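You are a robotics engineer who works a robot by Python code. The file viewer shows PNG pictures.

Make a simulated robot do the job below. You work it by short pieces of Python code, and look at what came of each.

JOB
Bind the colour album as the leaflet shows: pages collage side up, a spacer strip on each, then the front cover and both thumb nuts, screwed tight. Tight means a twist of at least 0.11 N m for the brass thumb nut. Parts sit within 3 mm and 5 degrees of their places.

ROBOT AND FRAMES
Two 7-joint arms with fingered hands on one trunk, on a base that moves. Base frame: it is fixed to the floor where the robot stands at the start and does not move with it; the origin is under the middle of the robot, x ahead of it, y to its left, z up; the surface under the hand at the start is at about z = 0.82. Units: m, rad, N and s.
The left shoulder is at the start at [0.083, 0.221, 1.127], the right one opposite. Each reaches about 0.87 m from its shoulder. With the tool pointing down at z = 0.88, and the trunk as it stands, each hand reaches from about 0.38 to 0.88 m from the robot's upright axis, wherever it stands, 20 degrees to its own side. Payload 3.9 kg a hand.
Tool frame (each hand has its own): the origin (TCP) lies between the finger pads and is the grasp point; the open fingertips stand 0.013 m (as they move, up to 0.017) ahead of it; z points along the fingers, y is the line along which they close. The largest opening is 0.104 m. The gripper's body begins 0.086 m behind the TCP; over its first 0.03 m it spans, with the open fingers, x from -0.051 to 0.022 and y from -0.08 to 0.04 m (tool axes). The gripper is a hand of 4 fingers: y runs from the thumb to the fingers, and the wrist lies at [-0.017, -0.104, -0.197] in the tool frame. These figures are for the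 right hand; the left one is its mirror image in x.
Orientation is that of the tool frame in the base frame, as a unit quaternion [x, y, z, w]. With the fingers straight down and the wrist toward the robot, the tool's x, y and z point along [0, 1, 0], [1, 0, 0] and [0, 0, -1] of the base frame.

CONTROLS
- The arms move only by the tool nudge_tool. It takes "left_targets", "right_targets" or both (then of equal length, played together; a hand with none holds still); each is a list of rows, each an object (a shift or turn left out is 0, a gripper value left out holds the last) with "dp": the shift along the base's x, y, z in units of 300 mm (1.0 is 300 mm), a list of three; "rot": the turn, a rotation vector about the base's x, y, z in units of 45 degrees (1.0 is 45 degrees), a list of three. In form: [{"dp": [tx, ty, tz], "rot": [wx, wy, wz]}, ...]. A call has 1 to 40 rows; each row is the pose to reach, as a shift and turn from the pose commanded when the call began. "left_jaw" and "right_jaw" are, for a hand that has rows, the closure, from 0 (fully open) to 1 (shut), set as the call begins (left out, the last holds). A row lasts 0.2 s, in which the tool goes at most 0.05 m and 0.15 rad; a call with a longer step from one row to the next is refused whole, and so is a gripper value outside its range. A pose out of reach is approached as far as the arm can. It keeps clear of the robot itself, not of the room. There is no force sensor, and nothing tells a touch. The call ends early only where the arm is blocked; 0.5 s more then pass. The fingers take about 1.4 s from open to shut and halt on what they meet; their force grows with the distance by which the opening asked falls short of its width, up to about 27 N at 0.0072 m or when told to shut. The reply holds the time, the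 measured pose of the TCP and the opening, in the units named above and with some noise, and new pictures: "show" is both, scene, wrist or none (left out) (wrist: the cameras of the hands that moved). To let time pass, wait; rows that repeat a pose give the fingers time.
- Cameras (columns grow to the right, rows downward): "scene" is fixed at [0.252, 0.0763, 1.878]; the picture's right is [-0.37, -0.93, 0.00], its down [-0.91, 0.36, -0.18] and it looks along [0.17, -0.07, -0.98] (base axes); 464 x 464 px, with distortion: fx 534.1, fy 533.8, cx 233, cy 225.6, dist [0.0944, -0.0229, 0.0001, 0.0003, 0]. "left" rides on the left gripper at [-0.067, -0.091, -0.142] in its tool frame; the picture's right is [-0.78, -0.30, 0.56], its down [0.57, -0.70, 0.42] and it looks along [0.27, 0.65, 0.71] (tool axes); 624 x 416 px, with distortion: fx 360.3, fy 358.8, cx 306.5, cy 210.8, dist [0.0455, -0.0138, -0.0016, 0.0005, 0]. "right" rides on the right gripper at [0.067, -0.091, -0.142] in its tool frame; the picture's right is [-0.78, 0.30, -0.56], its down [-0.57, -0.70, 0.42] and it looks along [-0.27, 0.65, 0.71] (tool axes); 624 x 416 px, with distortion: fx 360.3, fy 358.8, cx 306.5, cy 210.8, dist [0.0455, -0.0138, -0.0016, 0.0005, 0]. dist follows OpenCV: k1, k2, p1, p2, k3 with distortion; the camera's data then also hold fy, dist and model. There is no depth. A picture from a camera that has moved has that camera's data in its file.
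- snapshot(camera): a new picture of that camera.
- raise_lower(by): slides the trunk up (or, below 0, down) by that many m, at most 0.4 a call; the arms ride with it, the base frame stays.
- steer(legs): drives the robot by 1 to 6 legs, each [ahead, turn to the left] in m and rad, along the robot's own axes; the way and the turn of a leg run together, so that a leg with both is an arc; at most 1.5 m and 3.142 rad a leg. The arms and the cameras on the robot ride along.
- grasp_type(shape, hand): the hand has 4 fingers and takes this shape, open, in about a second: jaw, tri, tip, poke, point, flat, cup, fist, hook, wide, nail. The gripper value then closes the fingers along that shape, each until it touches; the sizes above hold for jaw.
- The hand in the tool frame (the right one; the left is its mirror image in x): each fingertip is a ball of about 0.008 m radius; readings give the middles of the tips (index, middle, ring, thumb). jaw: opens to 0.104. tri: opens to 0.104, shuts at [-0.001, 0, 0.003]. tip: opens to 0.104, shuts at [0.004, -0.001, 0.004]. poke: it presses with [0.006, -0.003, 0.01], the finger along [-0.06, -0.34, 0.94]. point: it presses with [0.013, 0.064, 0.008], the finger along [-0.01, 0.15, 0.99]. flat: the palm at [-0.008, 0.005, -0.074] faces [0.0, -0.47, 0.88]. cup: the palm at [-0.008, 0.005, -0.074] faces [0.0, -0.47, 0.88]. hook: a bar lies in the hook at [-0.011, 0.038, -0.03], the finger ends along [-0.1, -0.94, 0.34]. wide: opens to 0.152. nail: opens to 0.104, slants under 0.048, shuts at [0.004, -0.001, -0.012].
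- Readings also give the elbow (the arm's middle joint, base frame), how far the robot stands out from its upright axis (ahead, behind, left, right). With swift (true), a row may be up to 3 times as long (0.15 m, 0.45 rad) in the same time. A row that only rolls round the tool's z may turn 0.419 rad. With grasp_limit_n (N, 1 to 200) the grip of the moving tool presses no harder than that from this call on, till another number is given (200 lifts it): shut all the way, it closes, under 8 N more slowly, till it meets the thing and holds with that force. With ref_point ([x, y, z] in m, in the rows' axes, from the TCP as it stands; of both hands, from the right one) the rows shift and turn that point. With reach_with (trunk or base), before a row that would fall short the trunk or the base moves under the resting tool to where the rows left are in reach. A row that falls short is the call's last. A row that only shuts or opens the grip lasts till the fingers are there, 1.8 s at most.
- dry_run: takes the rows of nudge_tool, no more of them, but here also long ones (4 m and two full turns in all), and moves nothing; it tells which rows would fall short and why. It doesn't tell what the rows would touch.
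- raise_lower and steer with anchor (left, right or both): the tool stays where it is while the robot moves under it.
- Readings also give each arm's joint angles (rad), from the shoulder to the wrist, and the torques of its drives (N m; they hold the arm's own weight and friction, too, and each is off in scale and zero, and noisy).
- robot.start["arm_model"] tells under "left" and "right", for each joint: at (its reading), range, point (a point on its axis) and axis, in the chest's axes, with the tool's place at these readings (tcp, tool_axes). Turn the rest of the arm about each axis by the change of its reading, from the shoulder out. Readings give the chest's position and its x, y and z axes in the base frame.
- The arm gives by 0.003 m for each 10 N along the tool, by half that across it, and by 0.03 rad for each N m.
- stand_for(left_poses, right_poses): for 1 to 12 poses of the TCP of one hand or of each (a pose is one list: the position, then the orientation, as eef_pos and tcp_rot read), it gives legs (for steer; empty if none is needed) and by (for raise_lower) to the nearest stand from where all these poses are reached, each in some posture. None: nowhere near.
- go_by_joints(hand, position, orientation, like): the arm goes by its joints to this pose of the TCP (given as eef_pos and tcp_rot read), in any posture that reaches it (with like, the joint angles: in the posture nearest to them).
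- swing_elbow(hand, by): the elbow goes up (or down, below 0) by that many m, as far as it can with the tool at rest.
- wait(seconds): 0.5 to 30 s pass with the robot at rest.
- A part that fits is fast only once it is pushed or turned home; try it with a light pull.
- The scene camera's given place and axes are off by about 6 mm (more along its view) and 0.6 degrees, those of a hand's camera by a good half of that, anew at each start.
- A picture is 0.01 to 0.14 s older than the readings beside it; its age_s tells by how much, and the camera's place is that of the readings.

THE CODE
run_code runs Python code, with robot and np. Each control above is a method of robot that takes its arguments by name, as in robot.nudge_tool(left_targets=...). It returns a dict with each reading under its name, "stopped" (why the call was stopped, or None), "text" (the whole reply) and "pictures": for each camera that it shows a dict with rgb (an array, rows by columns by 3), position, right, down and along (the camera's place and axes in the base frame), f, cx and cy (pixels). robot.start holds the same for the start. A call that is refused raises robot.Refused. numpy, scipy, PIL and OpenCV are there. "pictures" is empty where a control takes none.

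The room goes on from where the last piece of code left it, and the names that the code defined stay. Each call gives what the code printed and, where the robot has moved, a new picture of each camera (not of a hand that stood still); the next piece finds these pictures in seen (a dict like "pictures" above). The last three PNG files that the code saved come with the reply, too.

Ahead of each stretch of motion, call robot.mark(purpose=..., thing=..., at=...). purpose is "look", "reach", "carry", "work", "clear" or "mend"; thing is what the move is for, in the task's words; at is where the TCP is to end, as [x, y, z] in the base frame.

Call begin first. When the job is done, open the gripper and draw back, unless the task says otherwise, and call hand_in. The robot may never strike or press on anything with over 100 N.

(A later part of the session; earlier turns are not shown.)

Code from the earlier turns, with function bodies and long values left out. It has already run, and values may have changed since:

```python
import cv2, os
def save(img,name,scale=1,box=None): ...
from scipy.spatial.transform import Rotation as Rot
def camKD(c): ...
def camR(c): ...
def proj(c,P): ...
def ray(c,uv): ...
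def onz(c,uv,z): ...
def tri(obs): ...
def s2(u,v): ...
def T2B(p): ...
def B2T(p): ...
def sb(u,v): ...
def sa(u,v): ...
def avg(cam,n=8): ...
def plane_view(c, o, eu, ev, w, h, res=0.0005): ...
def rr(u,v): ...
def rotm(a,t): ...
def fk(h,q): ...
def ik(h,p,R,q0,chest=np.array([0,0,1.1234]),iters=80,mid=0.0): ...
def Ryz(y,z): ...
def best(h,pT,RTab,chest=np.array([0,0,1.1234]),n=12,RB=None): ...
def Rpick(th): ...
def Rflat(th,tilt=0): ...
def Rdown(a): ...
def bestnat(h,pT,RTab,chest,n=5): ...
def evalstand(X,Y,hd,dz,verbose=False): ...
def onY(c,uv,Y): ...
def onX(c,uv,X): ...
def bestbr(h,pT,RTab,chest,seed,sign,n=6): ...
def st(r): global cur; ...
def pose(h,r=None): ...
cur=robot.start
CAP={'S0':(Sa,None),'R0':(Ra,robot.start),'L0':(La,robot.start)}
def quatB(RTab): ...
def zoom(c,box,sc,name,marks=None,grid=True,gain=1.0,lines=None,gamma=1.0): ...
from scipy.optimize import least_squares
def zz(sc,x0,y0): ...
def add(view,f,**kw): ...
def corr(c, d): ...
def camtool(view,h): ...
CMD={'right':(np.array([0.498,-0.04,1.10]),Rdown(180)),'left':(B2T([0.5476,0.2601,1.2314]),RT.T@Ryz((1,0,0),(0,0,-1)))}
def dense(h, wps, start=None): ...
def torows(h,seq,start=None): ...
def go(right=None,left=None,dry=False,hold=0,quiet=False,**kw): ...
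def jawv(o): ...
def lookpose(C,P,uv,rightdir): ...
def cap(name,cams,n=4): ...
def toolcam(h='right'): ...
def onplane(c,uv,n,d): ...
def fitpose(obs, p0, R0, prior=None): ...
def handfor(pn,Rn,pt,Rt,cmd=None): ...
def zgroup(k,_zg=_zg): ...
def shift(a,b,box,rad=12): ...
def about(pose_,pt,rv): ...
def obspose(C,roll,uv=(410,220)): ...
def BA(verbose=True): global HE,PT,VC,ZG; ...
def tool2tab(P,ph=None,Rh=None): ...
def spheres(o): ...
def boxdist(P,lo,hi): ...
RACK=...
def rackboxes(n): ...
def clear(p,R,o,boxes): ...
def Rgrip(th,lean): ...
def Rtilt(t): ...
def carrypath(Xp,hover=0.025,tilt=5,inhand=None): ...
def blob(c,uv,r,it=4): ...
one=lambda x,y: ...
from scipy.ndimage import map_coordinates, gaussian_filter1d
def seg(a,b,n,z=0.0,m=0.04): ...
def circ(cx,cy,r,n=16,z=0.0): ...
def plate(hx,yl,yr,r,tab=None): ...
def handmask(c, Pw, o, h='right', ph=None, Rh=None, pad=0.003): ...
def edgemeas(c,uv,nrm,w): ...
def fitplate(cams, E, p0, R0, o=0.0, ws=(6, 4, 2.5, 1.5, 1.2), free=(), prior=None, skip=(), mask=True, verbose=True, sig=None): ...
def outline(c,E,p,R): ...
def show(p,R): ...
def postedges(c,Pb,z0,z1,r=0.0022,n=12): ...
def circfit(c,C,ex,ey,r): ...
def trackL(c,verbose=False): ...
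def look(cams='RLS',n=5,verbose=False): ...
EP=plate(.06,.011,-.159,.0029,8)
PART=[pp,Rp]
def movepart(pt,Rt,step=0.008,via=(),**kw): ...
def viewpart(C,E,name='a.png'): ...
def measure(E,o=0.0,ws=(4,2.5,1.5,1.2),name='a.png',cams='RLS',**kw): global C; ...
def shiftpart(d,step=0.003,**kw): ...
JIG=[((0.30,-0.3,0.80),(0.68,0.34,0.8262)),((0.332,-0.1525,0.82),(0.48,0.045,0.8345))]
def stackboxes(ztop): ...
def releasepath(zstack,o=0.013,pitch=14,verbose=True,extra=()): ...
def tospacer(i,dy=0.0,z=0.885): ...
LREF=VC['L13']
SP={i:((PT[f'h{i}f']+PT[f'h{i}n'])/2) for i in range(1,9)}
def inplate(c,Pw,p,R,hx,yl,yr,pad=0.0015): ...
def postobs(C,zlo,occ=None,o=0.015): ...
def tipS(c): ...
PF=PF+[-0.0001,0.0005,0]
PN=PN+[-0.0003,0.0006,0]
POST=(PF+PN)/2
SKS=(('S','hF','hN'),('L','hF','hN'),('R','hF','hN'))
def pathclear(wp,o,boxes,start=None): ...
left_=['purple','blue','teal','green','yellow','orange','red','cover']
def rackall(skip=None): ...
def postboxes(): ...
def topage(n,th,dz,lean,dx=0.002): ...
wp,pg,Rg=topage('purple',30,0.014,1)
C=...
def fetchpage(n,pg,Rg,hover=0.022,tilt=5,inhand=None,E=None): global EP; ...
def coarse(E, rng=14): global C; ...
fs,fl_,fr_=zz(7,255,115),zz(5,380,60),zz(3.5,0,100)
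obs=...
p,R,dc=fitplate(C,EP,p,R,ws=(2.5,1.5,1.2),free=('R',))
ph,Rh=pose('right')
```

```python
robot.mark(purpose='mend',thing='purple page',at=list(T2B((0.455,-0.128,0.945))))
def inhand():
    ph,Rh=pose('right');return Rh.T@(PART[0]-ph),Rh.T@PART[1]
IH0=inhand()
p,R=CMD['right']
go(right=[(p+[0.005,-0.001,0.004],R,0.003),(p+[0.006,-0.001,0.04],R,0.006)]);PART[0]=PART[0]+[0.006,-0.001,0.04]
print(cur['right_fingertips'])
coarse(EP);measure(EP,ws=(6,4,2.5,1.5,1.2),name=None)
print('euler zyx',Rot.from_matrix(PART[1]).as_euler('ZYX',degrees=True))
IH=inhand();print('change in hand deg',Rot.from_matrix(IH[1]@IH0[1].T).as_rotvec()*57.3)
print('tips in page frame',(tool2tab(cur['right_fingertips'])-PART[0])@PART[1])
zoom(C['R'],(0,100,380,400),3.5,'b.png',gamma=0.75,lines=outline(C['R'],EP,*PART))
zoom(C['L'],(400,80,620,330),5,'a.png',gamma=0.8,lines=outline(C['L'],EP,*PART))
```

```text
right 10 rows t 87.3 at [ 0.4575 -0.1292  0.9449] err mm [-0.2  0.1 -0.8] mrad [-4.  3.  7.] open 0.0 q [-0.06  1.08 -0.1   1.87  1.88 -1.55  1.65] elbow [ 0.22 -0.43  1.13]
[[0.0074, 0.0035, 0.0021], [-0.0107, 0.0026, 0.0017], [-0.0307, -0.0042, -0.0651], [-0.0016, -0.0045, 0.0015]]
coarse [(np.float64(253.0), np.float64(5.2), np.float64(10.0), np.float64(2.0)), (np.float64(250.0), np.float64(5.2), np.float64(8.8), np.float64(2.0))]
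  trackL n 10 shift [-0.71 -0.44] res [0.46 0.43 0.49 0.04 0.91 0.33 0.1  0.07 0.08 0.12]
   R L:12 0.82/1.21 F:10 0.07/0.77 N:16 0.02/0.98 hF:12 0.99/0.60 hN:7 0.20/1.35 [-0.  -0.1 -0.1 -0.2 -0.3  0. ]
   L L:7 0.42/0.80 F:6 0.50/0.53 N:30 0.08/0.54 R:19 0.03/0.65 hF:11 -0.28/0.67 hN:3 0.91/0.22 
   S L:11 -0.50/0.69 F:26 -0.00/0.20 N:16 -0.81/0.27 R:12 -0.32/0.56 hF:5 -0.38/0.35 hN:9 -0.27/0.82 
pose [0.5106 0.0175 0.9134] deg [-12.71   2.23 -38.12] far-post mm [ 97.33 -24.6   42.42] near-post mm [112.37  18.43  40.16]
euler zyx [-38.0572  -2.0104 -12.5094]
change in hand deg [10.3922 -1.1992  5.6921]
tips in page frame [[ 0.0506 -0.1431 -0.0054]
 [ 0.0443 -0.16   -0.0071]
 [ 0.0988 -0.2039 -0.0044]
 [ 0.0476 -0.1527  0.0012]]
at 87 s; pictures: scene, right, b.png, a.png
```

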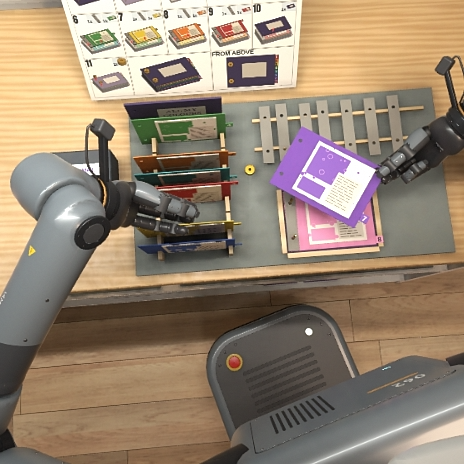

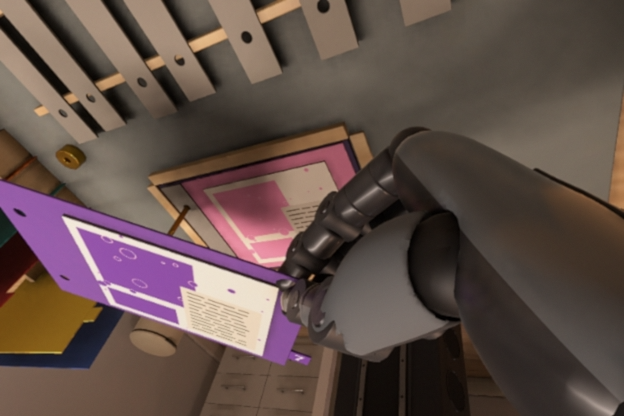

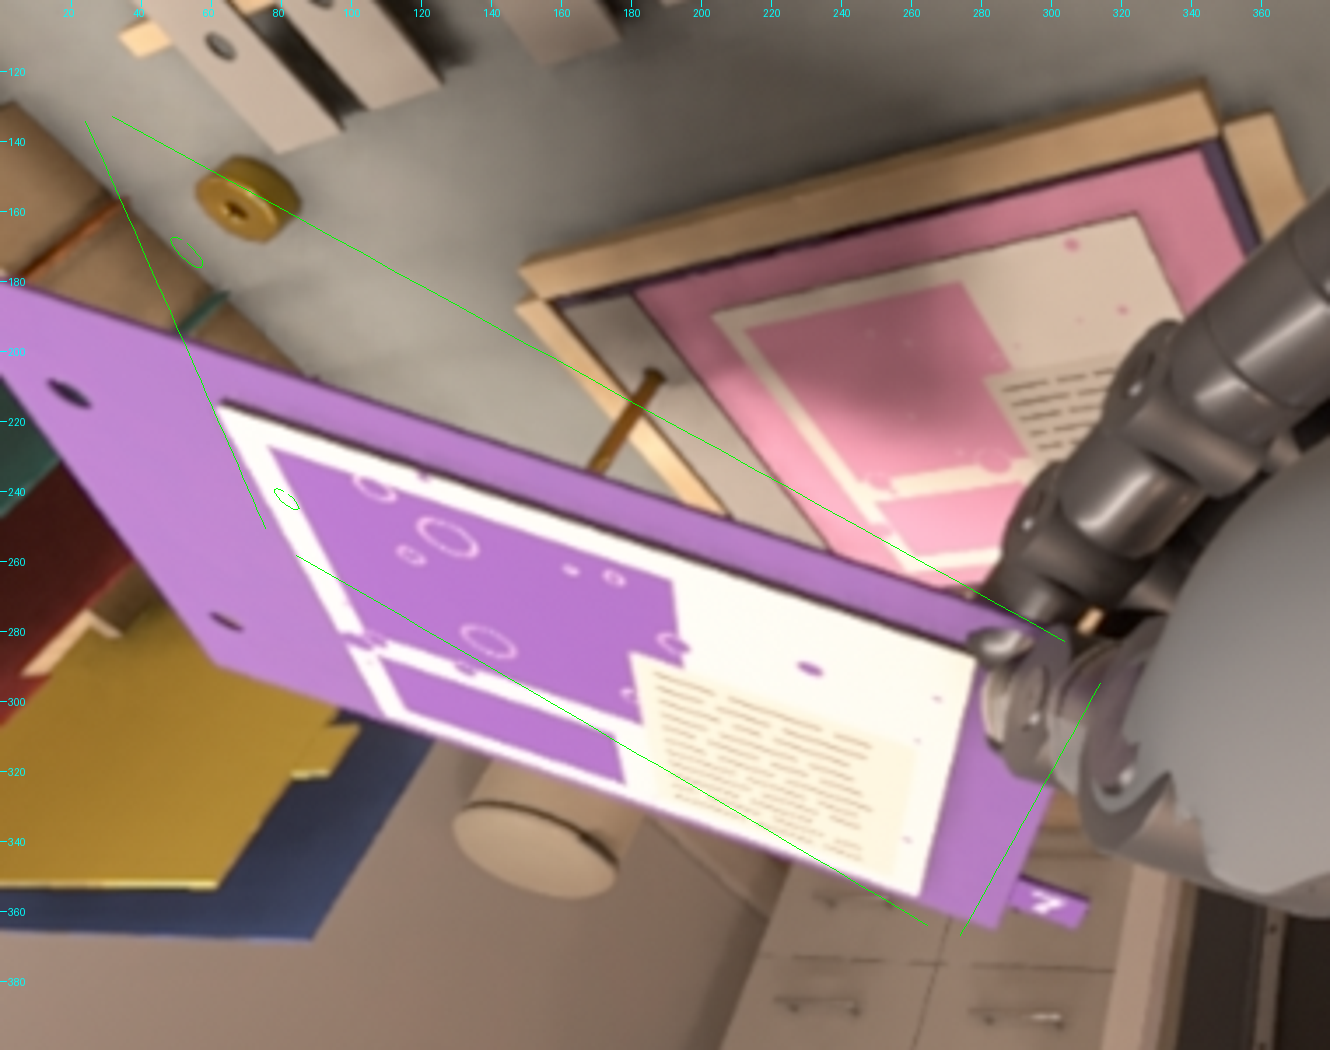

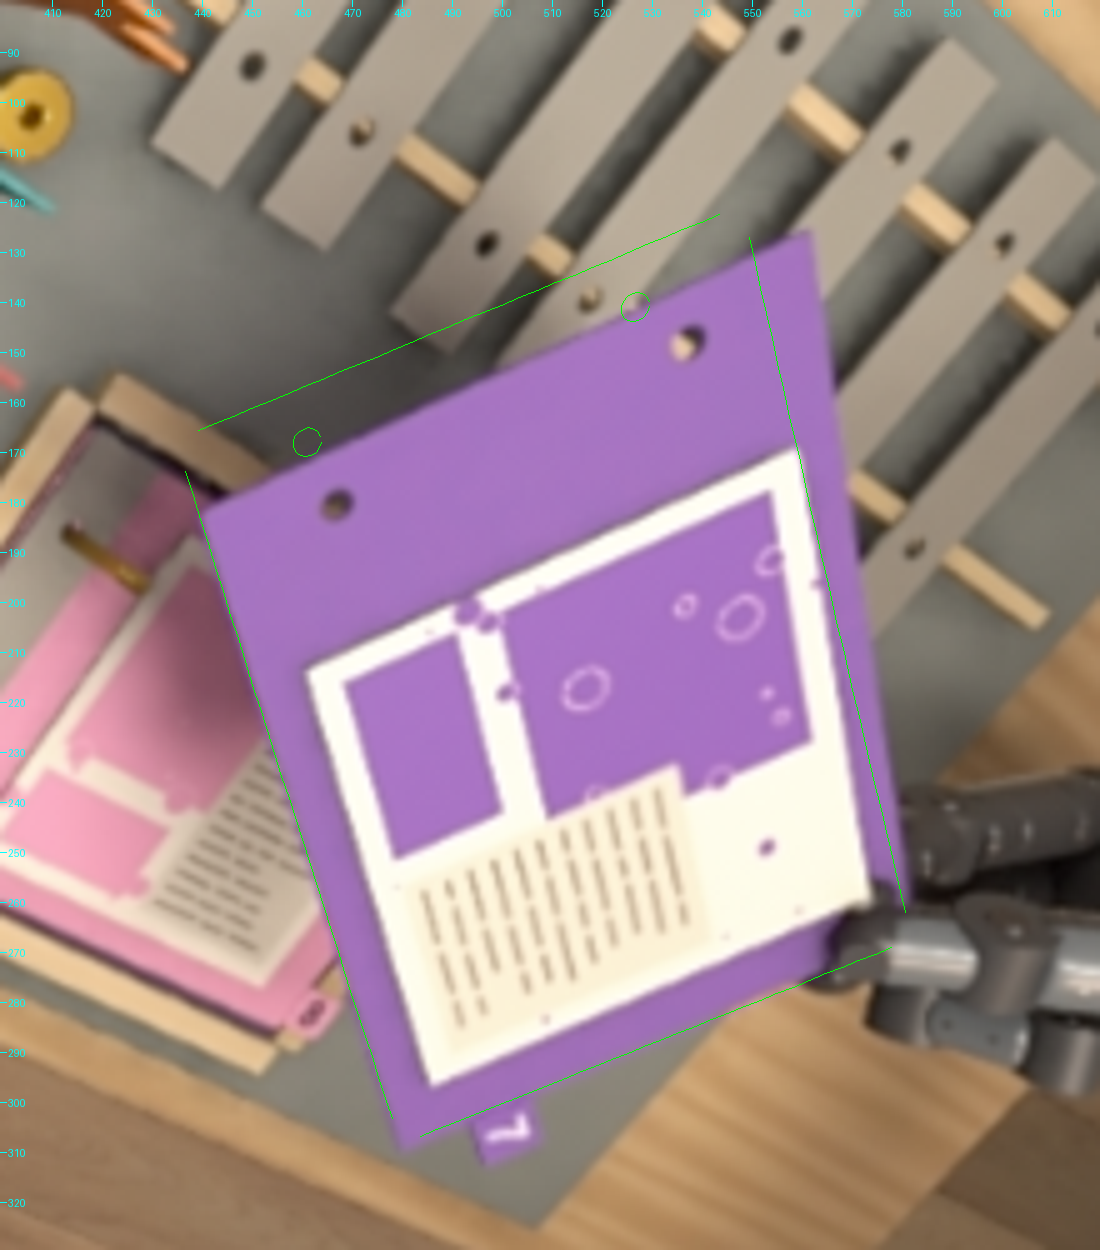

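```python
fl_,fr_=zz(5,400,80),zz(3.5,0,100)
obs=[(C['L'],(.06,.011,0),fl_(810,228),.5),(C['L'],(-.06,.011,0),fl_(200,514),.5),(C['L'],(-.06,-.159,0),fl_(400,1153),.5),(C['L'],(.035,0,0),fl_(688,342),.3),(C['L'],(-.035,0,0),fl_(337,504),.3),
(C['R'],(-.06,.011,0),fr_(217,663),1),(C['R'],(.035,0,0),fr_(69,393),1),(C['R'],(-.035,0,0),fr_(227,621),1),(C['R'],(-.06,-.159,0),fr_(997,928),1)]
p,R,e=fitpose(obs,*PART)
p,R,dc=fitplate(C,EP,p,R,ws=(2.5,1.5,1.2),free=('R',));PART[0],PART[1]=p,R;show(p,R)
print('euler zyx',Rot.from_matrix(R).as_euler('ZYX',degrees=True))
print('tips in page frame',(tool2tab(cur['right_fingertips'])-p)@R)
def pagepts(hx=.06,yl=.011,yr=-.159):
    return np.array([(x,y,-0.0015) for x in np.linspace(-hx,hx,13) for y in np.linspace(yl,yr,18)])
def partclear(wp,boxes,sag=0.0,pts=None):
    pts=pagepts() if pts is None else pts
    ph,Rh=CMD['right'];q=(PART[0]+pts@PART[1].T-ph)@Rh;out=[]
    for p,R in dense('right',wp):
        W=p+q@R.T;W[:,2]-=sag*np.linalg.norm(q,axis=1);out.append(min(boxdist(W,lo,hi).min() for lo,hi in boxes))
    return np.round(np.array(out)*1e3,0)
SPBOX=lambda ids:[((SP[i][0]-.06,SP[i][1]-.011,.826),(SP[i][0]+.06,SP[i][1]+.011,.8395)) for i in ids]+[((0.552,-0.265,.826),(0.56,0.08,.8375)),((0.612,-0.265,.826),(0.62,0.08,.8375))]
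sp_left=[1,2,3,4,5,6,7]
for t,z in((5,0.885),(5,0.877),(5,0.868),(8,0.868),(12,0.85),(14,0.84)):
    ph,Rh=handfor(PART[0],PART[1],np.r_[POST[:2],z],Rtilt(t));print(t,z,ph,Rh[:,2],clear(ph,Rh,-0.003,JIG+SPBOX(sp_left)+stackboxes(0.8365)),clear(ph,Rh,0.013,JIG+SPBOX(sp_left)+stackboxes(0.8365)))
ph,Rh=handfor(PART[0],PART[1],POST+[0,0,0.02],Rtilt(6))
wp=[(np.r_[ph[:2],0.94],Rh,0.012),(ph,Rh,0.008)]
print(partclear(wp,postboxes()));r=go(right=wp,dry=True)
```

```text
R L:23 -0.08/0.07 F:27 -0.04/0.64 N:30 1.16/0.58 R:4 -0.19/0.13 hF:16 0.06/0.37 hN:16 0.06/0.22 [-0.6  0.5 -0.1 -0.9 -0.5 -0.2]
   L L:30 -0.05/0.35 F:29 -0.08/0.15 N:30 0.11/0.47 R:19 -0.01/0.14 hF:16 0.22/0.32 hN:16 0.15/0.09 
   S L:30 -0.01/0.07 F:26 0.35/0.25 N:30 -0.12/0.28 R:19 0.15/0.32 hF:16 0.20/0.20 hN:16 0.13/0.12 
pose [0.5034 0.0244 0.9384] deg [ -3.61  -2.3  -34.41] far-post mm [ 91.44 -15.77  68.15] near-post mm [103.85  23.56  64.42]
euler zyx [-34.3427  -3.2196  -2.732 ]
tips in page frame [[ 0.0504 -0.1453 -0.0073]
 [ 0.0431 -0.1618 -0.0059]
 [ 0.095  -0.208   0.0031]
 [ 0.047  -0.1534  0.0009]]
5 0.885 [ 0.4551 -0.1319  0.8955] [-0.9023  0.4269 -0.0592] (np.float64(0.019887281846749937), np.str_('i')) (np.float64(0.01728541183914533), np.str_('m'))
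5 0.877 [ 0.4551 -0.1319  0.8875] [-0.9023  0.4269 -0.0592] (np.float64(0.01188728184674993), np.str_('i')) (np.float64(0.00976263411724724), np.str_('m'))
5 0.868 [ 0.4551 -0.1319  0.8785] [-0.9023  0.4269 -0.0592] (np.float64(0.002887281846749922), np.str_('i')) (np.float64(0.0021260594064082348), np.str_('m'))
8 0.868 [ 0.4551 -0.1311  0.8865] [-0.9023  0.4233 -0.0814] (np.float64(0.012355941015963722), np.str_('i')) (np.float64(0.01065664655430393), np.str_('m'))
12 0.85 [ 0.4551 -0.1294  0.879 ] [-0.9023  0.4165 -0.1108] (np.float64(0.006998259849194121), np.str_('i')) (np.float64(0.006008734830959216), np.str_('i'))
14 0.84 [ 0.4551 -0.1283  0.8742] [-0.9023  0.4124 -0.1252] (np.float64(0.0033066364977755638), np.str_('i')) (np.float64(0.0022764475532929766), np.str_('i'))
[62. 61. 61. 60. 59. 58. 57. 56. 55. 54. 53. 51. 44. 37. 29. 21. 18.]
17 rows: every row is in reach
right fingertips at the last pose, as now bent (base frame): [[0.399, -0.253, 0.901], [0.387, -0.267, 0.904], [0.424, -0.325, 0.917], [0.394, -0.258, 0.91]]
at 87 s; pictures: scene
```

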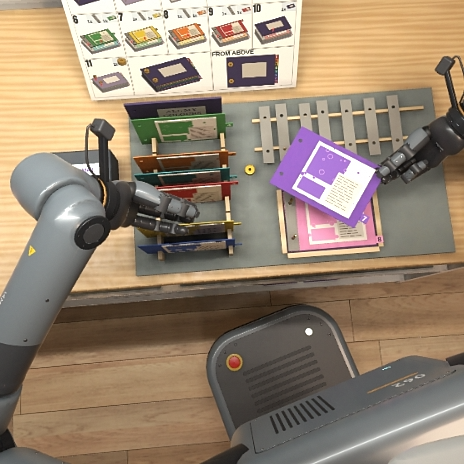

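```python
def mkedges(ref,lines):
    Ps=[];Ts=[]
    for a,b,n in lines:
        a,b=np.array(a,float),np.array(b,float);s=np.linspace(0,1,n)[:,None];Ps.append(a+(b-a)*s);Ts.append(np.tile((b-a)/np.linalg.norm(b-a),(n,1)))
    Pw=np.vstack(Ps);T_=np.vstack(Ts)
    for w in (2.5,1.2):
        uv=proj(ref,T2B(Pw));t=proj(ref,T2B(Pw+1e-4*T_))-uv;t/=np.linalg.norm(t,axis=1)[:,None];nr=np.c_[t[:,1],-t[:,0]]
        off,ok,b=edgemeas(ref,uv,nr,w);ok&=b>9;q=uv+nr*off[:,None]
        Pw=np.array([B2T(onz(ref,q[i],Pw[i,2])[0]) for i in range(len(q))])[ok];T_=T_[ok]
    return Pw,T_
zj=ZG['zj']
lines=[((0.345,0.0447,zj),(0.467,0.0447,zj),24),((0.4800,0.032,zj),(0.4800,-0.13,zj),24),((0.332,0.032,zj),(0.332,0.0,zj),8),
 ((0.41,0.1415,.8648),(0.52,0.1415,.8648),16),((0.41,0.1497,.8648),(0.52,0.1497,.8648),16),((0.6598,0.06,.826),(0.6598,-0.16,.826),24),((0.3215,0.09,.826),(0.3215,0.03,.826),12),((0.54,-0.2885,.826),(0.42,-0.2885,.826),0)]
for i in range(1,8): lines+=[((0.53,SP[i][1]+s*.011,.8393),(0.64,SP[i][1]+s*.011,.8393),7) for s in(1,-1)]
for X in (0.5528,0.559,0.6128,0.619): lines+=[((X,0.069,.8373),(X,0.077,.8373),3)]
LE=mkedges(LREF,[l for l in lines if l[2]>0]);print(len(LE[0]))
_trackL0=trackL
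def trackL(c,verbose=False):
    cc=_trackL0(c);Pw,T_=LE;x=np.zeros(6)
    for w in (1.8,1.0):
        c2=corr(cc,x);uv=proj(c2,T2B(Pw));t=proj(c2,T2B(Pw+1e-4*T_))-uv;t/=np.linalg.norm(t,axis=1)[:,None];nr=np.c_[t[:,1],-t[:,0]]
        off,ok,b=edgemeas(c2,uv,nr,w);ok&=(b>7)&~handmask(c2,Pw,0.01);q=uv+nr*off[:,None]
        def res(x):
            e=((proj(corr(cc,x),T2B(Pw[ok]))-q[ok])*nr[ok]).sum(1)/0.15
            return np.r_[np.sign(e)*np.sqrt(np.log1p(e*e)+1e-18),x/np.array([.0004]*3+[.002]*3)]
        x=least_squares(res,x,x_scale=1e-3).x
    out=corr(cc,x);e=((proj(out,T2B(Pw[ok]))-q[ok])*nr[ok]).sum(1)
    if verbose: print('  trackL edges',int((np.abs(e)<.3).sum()),'of',len(Pw),'med',round(float(np.median(np.abs(e))),2),'post px change',np.round(proj(out,T2B(POST))[0]-proj(cc,T2B(POST))[0],2))
    return out
for v in ('L21','L26','L30','L33'): 
    if v in CAP: trackL(CAP[v][0],True)
robot.mark(purpose='carry',thing='purple page',at=list(T2B((0.455,-0.13,0.879))))
go(right=wp);PART[0],PART[1]=POST+[0,0,0.02],Rtilt(6)
coarse(EP);measure(EP,ws=(6,4,2.5,1.5,1.2))
```

```text
224
  trackL edges 222 of 224 med 0.04 post px change [-0.13  0.13]
  trackL edges 221 of 224 med 0.03 post px change [-0.15  0.11]
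  trackL edges 211 of 224 med 0.05 post px change [0.11 0.08]
  trackL edges 175 of 224 med 0.06 post px change [0.04 0.26]
right 17 rows t 91.2 at [ 0.4542 -0.1319  0.9048] err mm [-0.9 -0.3 -0.5] mrad [-5. -1. -8.] open 0.0 q [ 0.48  1.03 -0.7   1.49  1.88 -1.81  1.23] elbow [ 0.33 -0.37  1.15]
coarse [(np.float64(336.5), np.float64(1.5), np.float64(-1.2), np.float64(-1.0)), (np.float64(326.7), np.float64(1.5), np.float64(-1.2), np.float64(0.0))]
  trackL edges 208 of 224 med 0.05 post px change [0.01 0.21]
   R L:20 -0.03/0.13 F:26 -0.00/0.18 N:30 0.25/0.40 R:4 -0.10/0.08 hF:15 -0.10/0.74 hN:16 0.19/0.27 [-0.5  0.6 -0.2 -1.4 -0.6 -0.2]
   L L:30 0.06/0.25 F:29 -0.13/0.54 N:30 0.00/0.26 R:18 -0.11/0.06 hF:16 0.17/0.08 hN:15 -0.07/0.52 
   S L:30 0.00/0.13 F:28 0.25/0.10 N:30 0.13/0.12 R:19 0.43/0.12 hF:16 0.10/0.18 hN:16 0.12/0.21 
pose [0.4082 0.0221 0.896 ] deg [-4.12 -1.45 -1.39] far-post mm [ 2.38  0.78 24.63] near-post mm [ 2.54  2.31 23.  ]
at 91 s; pictures: scene, right, a.png
```

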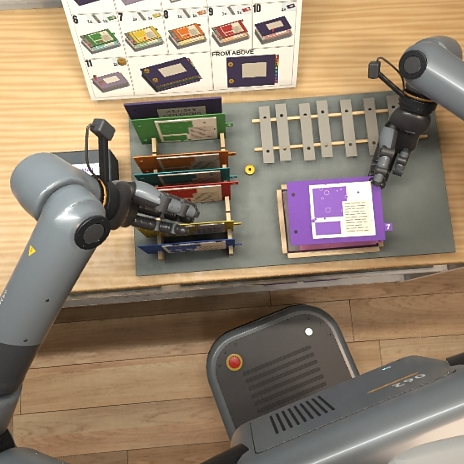

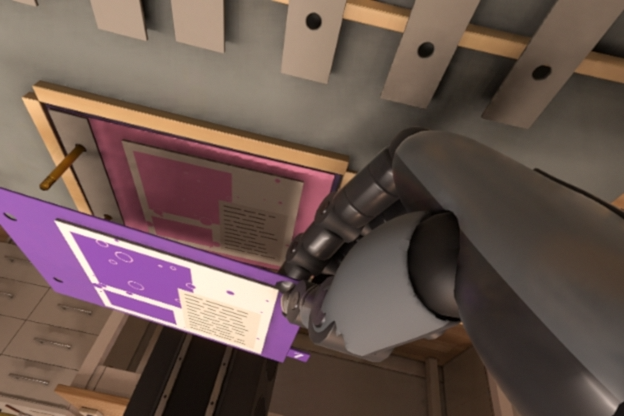

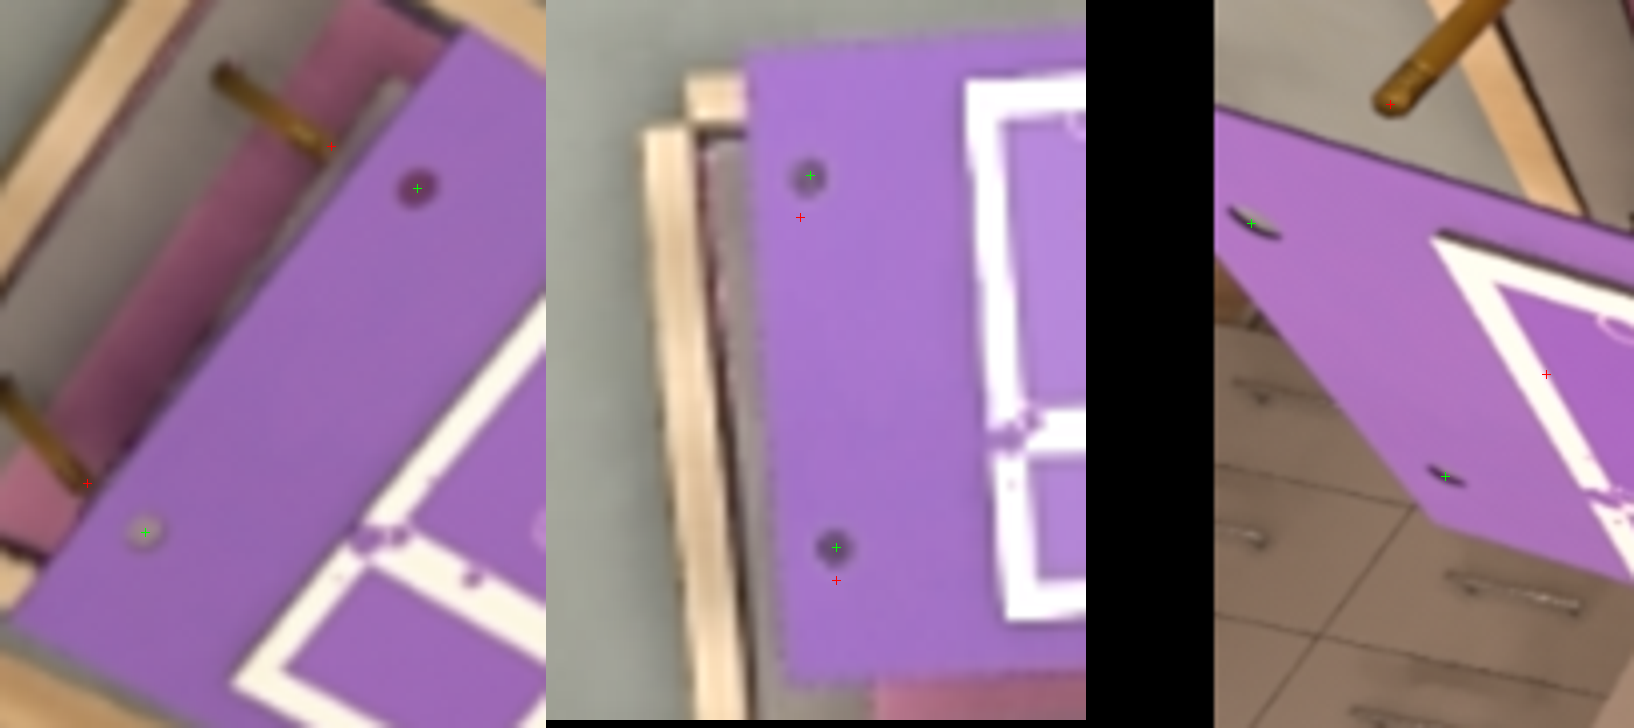

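```python
def updposts(C,zlo,occ=None,o=0.0,apply=True):
    global PF,PN,POST
    rows=postobs(C,zlo,occ,o);A=[];b=[]
    for k,nm,l,m,n,sd in rows:
        w=1/(0.2 if k=='L' else 0.45);A.append(w*np.array([l[0],l[1]*(nm=='F'),l[1]*(nm=='N')]));b.append(w*(m+(0.1 if k=='L' else 0)))
    A+=[[2,0,0],[0,1.2,1.2],[0,3,-3]];b+=[0,0,0];x=np.linalg.lstsq(np.array(A),np.array(b),rcond=None)[0]
    print('  posts',[(k,nm,np.round(l,2).tolist(),m,n) for k,nm,l,m,n,sd in rows],'-> shift',np.round(x,2))
    if apply:
        PF=PF+[x[0]*1e-3,x[1]*1e-3,0];PN=PN+[x[0]*1e-3,x[2]*1e-3,0];POST=(PF+PN)/2
updposts(C,0.8365,(PART[0],PART[1],.06,.011,-.159))
movepart(POST+[0,0,0.004],Rtilt(7))
SKH=(('S','hF','hN'),)
measure(EP,skip=SKH)
```

```text
posts [('R', 'F', [-0.64, -0.76], -0.15000000000000002, 12), ('L', 'F', [1.0, -0.06], -0.9, 11), ('L', 'N', [0.95, -0.31], -0.9, 14)] -> shift [-0.68  0.34  0.29]
right 3 rows t 92.3 at [ 0.4553 -0.1326  0.8925] err mm [-0.4 -1.5  0.6] mrad [ 1. -3. -2.] open 0.0 q [ 0.54  1.   -0.78  1.43  1.86 -1.83  1.22] elbow [ 0.34 -0.36  1.14]
  trackL edges 205 of 224 med 0.05 post px change [-0.11  0.26]
   R L:20 -0.01/0.20 F:26 -0.02/0.22 N:30 0.19/0.38 R:3 -0.21/0.03 hF:13 -0.16/0.90 hN:16 0.23/0.27 [-0.4  0.2 -0.1 -0.6 -0.5  0.5]
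   L L:30 -0.04/0.18 F:29 0.18/0.16 N:30 0.02/0.24 R:18 -0.12/0.04 hF:16 0.00/0.11 hN:16 0.54/0.24 
   S L:30 -0.01/0.11 F:28 0.23/0.49 N:30 0.18/0.15 R:19 0.33/0.10 
pose [0.4059 0.0197 0.8779] deg [-6.5  -0.07  0.18] far-post mm [ 0.78 -0.98  5.73] near-post mm [ 0.9  -1.26  5.85]
at 92 s; pictures: scene, right, a.png
```

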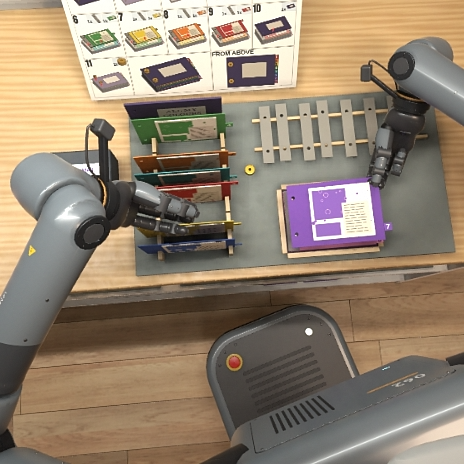

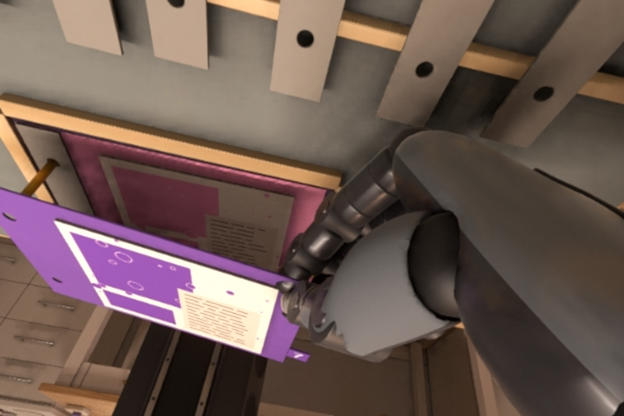

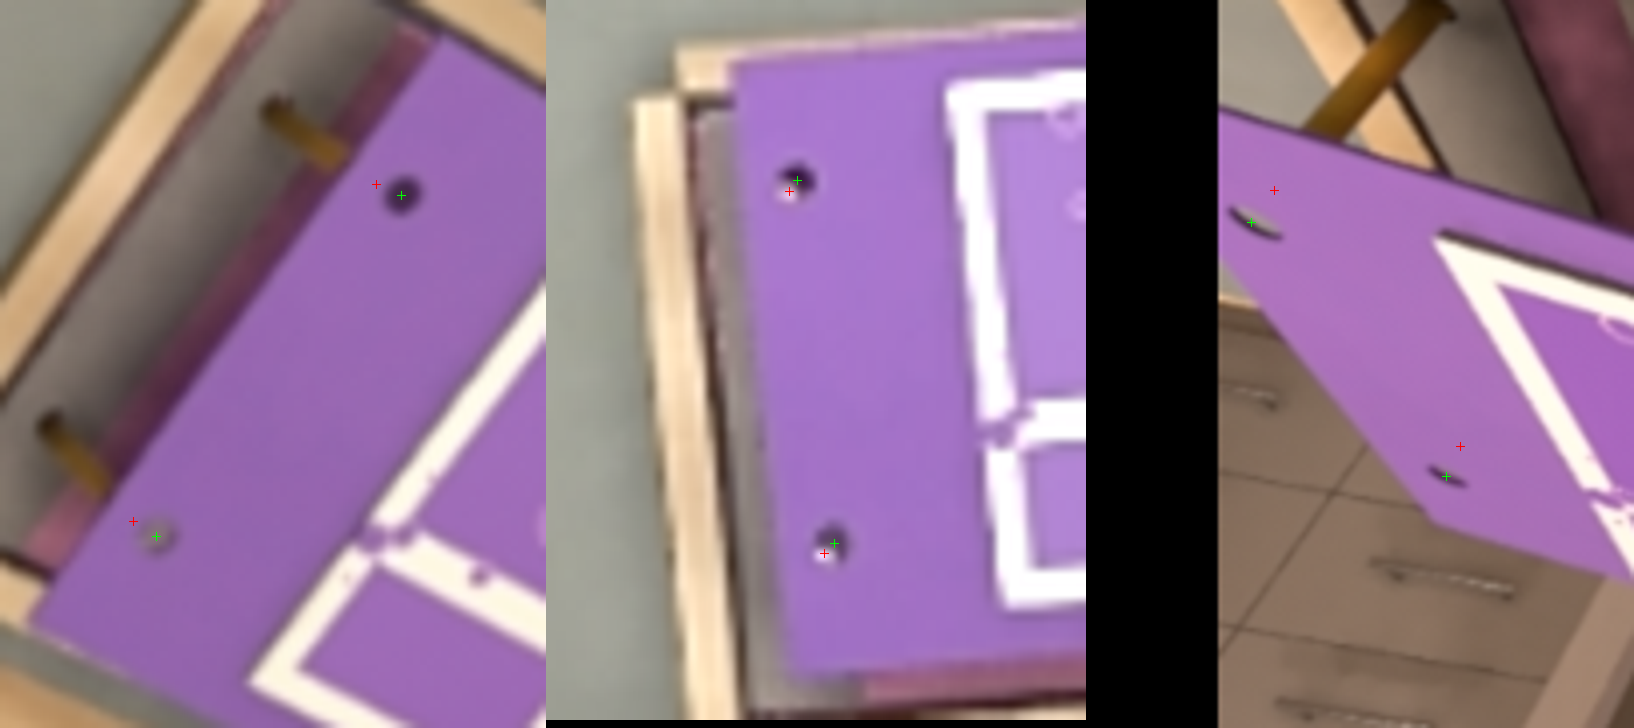

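```python
def thread(E,o=0.0,depth=0.0055,tol=0.0008,gap=0.003,mk=None,maxit=2):
    mk=mk or {}
    for it in range(maxit+1):
        d=POST-PART[0];d[2]=0
        if np.linalg.norm(d)<tol or it==maxit: break
        shiftpart(d+[0,0,min(0,POST[2]+gap-PART[0][2])]);measure(E,o=o,skip=SKH,name=None,**mk)
    p,R=CMD['right'];dz=POST[2]-depth-PART[0][2];d=d*0.7;z1=min(0,POST[2]+gap-PART[0][2])
    go(right=[(p+d+[0,0,z1],R,0.003),(p+d+[0,0,dz],R,0.003)]);PART[0]=PART[0]+d+[0,0,dz]
    print('  expect z',round((PART[0][2]-POST[2])*1e3,1),cur['right_joint torques'])
    measure(E,o=o,skip=SKS,ws=(6,4,2.5,1.5,1.2),**mk)
thread(EP)
```

```text
right 3 rows t 93.1 at [ 0.4551 -0.131   0.8895] err mm [ 0.1 -1.   0.4] mrad [ 1. -3. -4.] open 0.0 q [ 0.54  1.   -0.78  1.42  1.86 -1.83  1.22] elbow [ 0.34 -0.36  1.14]
  trackL edges 208 of 224 med 0.05 post px change [ 0.1  -0.13]
   R L:20 -0.09/0.12 F:26 -0.06/0.29 N:30 0.17/0.38 R:3 -0.08/0.02 hF:13 -0.11/0.85 hN:16 0.13/0.23 [ 0.5  0.6  0.4 -1.3  1.9 -0.3]
   L L:30 -0.04/0.17 F:29 0.15/0.31 N:30 0.03/0.40 R:18 -0.14/0.04 hF:16 0.18/0.13 hN:14 0.16/0.13 
   S L:30 0.18/0.09 F:28 0.22/0.51 N:30 0.16/0.14 R:19 0.25/0.14 
pose [0.4057 0.0214 0.8754] deg [-6.5  -0.03  0.09] far-post mm [0.61 0.62 3.2 ] near-post mm [0.73 0.46 3.37]
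right 2 rows t 93.9 at [ 0.4537 -0.1314  0.8883] err mm [-0.5 -0.9 -0.5] mrad [ 2. -4. -3.] open 0.0 q [ 0.53  1.   -0.78  1.43  1.86 -1.82  1.22] elbow [ 0.34 -0.36  1.14]
  trackL edges 205 of 224 med 0.05 post px change [ 0.07 -0.12]
   R L:20 -0.04/0.22 F:26 -0.00/0.22 N:30 0.14/0.35 R:3 -1.15/0.04 hF:13 0.07/0.60 hN:16 0.14/0.24 [-0.4  0.9 -0.3 -2.2 -0.5 -0.2]
   L L:30 0.01/0.15 F:29 -0.25/0.31 N:30 -0.07/0.22 R:17 -0.22/0.05 hF:16 0.22/0.15 hN:16 0.36/0.12 
   S L:30 -0.02/0.07 F:28 0.25/0.53 N:29 0.03/0.15 R:19 0.36/0.12 
pose [0.4046 0.0208 0.8737] deg [-6.51 -0.05 -0.05] far-post mm [-0.48 -0.08  1.54] near-post mm [-0.36 -0.06  1.68]
right 4 rows t 94.8 at [ 0.4547 -0.1307  0.8824] err mm [ 0.2 -0.2  0.7] mrad [ 3. -3.  0.] open 0.0 q [ 0.54  0.98 -0.79  1.4   1.84 -1.82  1.21] elbow [ 0.34 -0.35  1.14]
  expect z -5.5 [12.4, 12.67, 5.56, 0.85, 0.08, -0.42, -0.13]
  trackL edges 207 of 224 med 0.05 post px change [-0.01  0.02]
   R L:18 -0.05/0.32 F:26 0.00/0.17 N:30 0.06/0.36 R:3 0.02/0.04 [ 0.2  0.5 -0.1 -1.4  0.5 -0.4]
   L L:30 0.01/0.10 F:29 0.05/0.10 N:30 -0.01/0.50 R:17 -0.08/0.07 
   S L:9 -0.04/0.14 F:28 0.16/0.39 N:29 0.16/0.14 R:19 0.13/0.18 
pose [0.4055 0.0219 0.867 ] deg [-6.61 -0.33 -0.08] far-post mm [ 0.41  0.98 -5.07] near-post mm [ 0.53  1.   -5.28]
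at 95 s; pictures: scene, right, a.png
```

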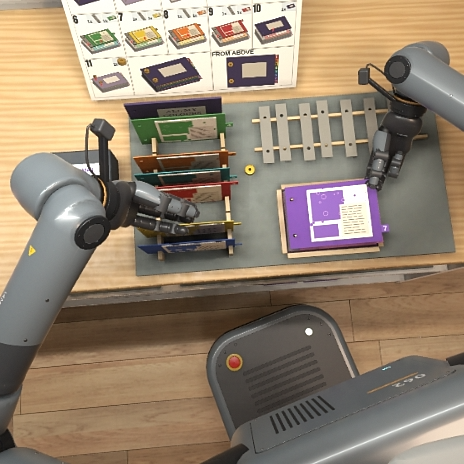

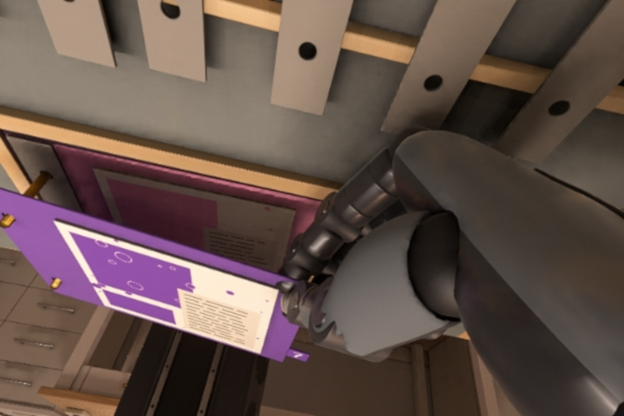

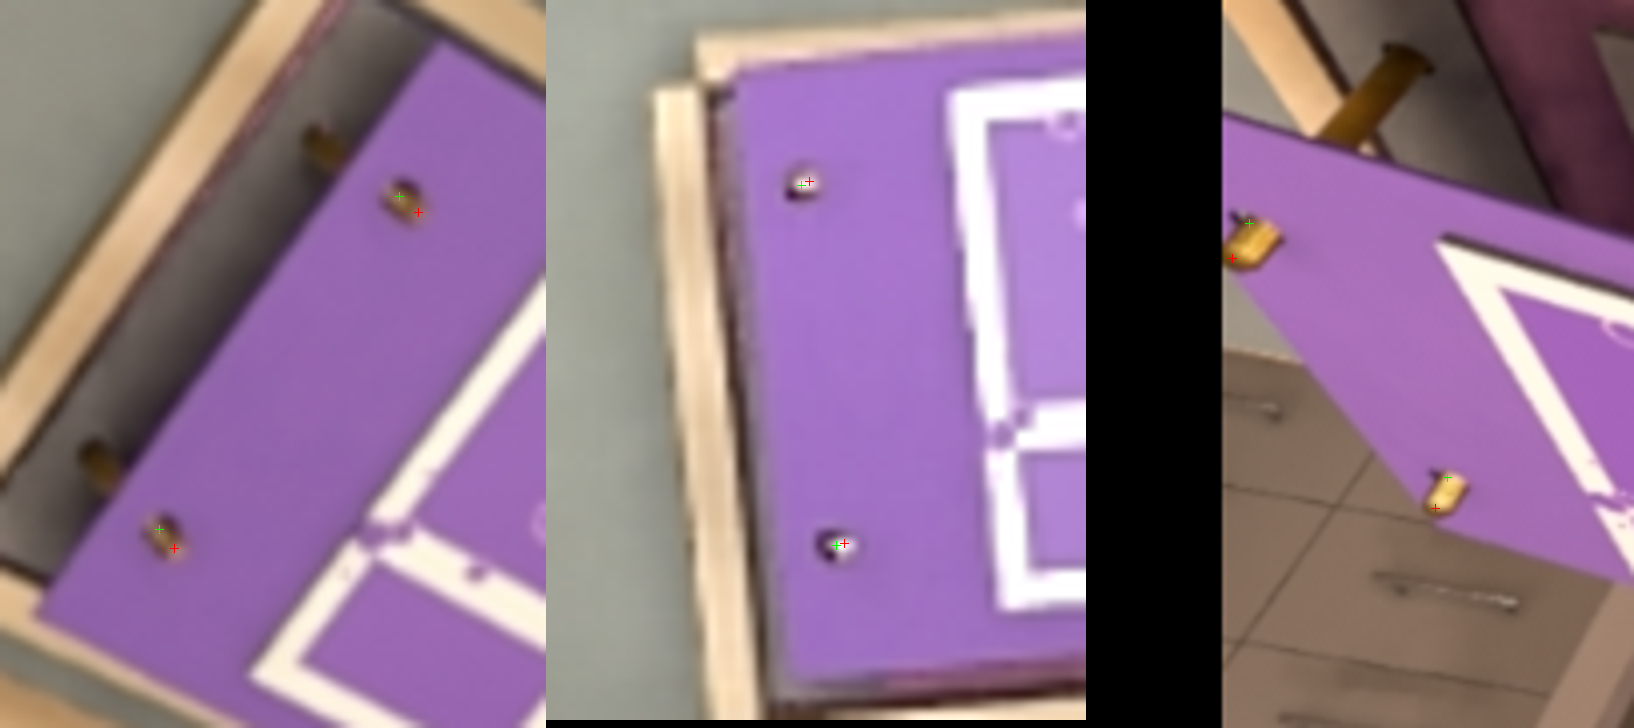

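```python
def releasepath(zstack,o=0.013,pitch=16,out=(0,-1,0),extra=()):
    p,R=CMD['right'];boxes=JIG+stackboxes(zstack)+SPBOX(sp_left)+list(extra);out=np.array(out,float)/np.linalg.norm(out)
    ax=np.cross([0,0,1],R[:,2]);ax/=np.linalg.norm(ax);R2=Rot.from_rotvec(ax*np.radians(pitch)).as_matrix()@R;p2=p+out*0.003
    while min(clear(p2+out*d+[0,0,-0.001],R2,o,boxes)[0] for d in(0,0.01,0.02,0.03))>0.004: p2=p2+[0,0,-0.001]
    Rm=Rot.from_rotvec(ax*np.radians(pitch/2)).as_matrix()@R
    print('  lay-down z',round(p[2],4),'->',round(p2[2],4),'clear mid',clear((p+p2)/2,Rm,o,boxes),'end',clear(p2+out*.024,R2,o,boxes))
    return [(p2,R2,0.012),(p2+out*0.024,R2,0.008),(p2+out*0.04+[0,0,0.014],R2,0.02)]
def laydown(n,zstack,tilt,zh,out=(0,-1,0),extra=(),pitch=16):
    ph,Rh=handfor(PART[0],PART[1],np.r_[POST[:2],zh],Rtilt(tilt));print('  clearance',clear(ph,Rh,0.013,JIG+stackboxes(zstack)+SPBOX(sp_left)+list(extra)))
    movepart(np.r_[POST[:2]+[0,-0.0005],zh],Rtilt(tilt),step=0.005)
    wp=releasepath(zstack,out=out,extra=extra,pitch=pitch)
    r=go(right=wp,dry=True)
    if 'every row is in reach' not in r['text']: raise RuntimeError('reach')
    robot.mark(purpose='clear',thing=n,at=list(T2B(wp[-1][0])))
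    go(right=[(CMD['right'][0],None,0.02)],right_jaw=0.865,quiet=True)
    go(right=wp)
    PART[0],PART[1]=np.r_[POST[:2],zstack+0.0016],np.eye(3)
    measure(EP,o=0.013,skip=SKS,ws=(4,2.5,1.5,1.2))
laydown('purple page',0.8365,12,0.849,out=(0.35,-1,0))
```

```text
clearance (np.float64(0.0034306593183125924), np.str_('i'))
right 6 rows t 96.3 at [ 0.4539 -0.1306  0.8786] err mm [-0.4 -0.6  0.9] mrad [ 4. -2. -3.] open 0.0 q [ 0.56  0.97 -0.82  1.41  1.81 -1.84  1.28] elbow [ 0.35 -0.35  1.14]
  lay-down z 0.8777 -> 0.8677 clear mid (np.float64(0.0066082250888882185), np.str_('i')) end (np.float64(0.007289712149443571), np.str_('i'))
11 rows: every row is in reach
right fingertips at the last pose, as now bent (base frame): [[0.401, -0.296, 0.878], [0.389, -0.308, 0.881], [0.422, -0.358, 0.916], [0.394, -0.298, 0.887]]
right 11 rows t 100.4 at [ 0.4691 -0.1717  0.8822] err mm [ 0.6 -1.2  0.5] mrad [-0.  3.  0.] open 0.0141 q [ 0.49  1.16 -0.78  1.65  1.66 -1.69  1.35] elbow [ 0.32 -0.39  1.17]
  trackL edges 210 of 224 med 0.05 post px change [-0.05 -0.01]
   R F:19 -0.03/0.06 N:25 -0.02/0.22 [-0.   0.5  0.  -0.7  0.3  0.4]
   L L:30 -0.31/0.42 F:25 -0.78/0.81 N:30 -0.29/0.34 R:24 -0.05/0.23 
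   S L:30 0.05/0.37 F:29 -0.66/0.52 N:15 -0.46/0.26 R:13 -0.97/0.14 
pose [0.4055 0.0255 0.8383] deg [-0.92 -0.3   1.35] far-post mm [  0.4    5.49 -33.77] near-post mm [  0.53   3.8  -33.92]
at 100 s; pictures: scene, right, a.png
```

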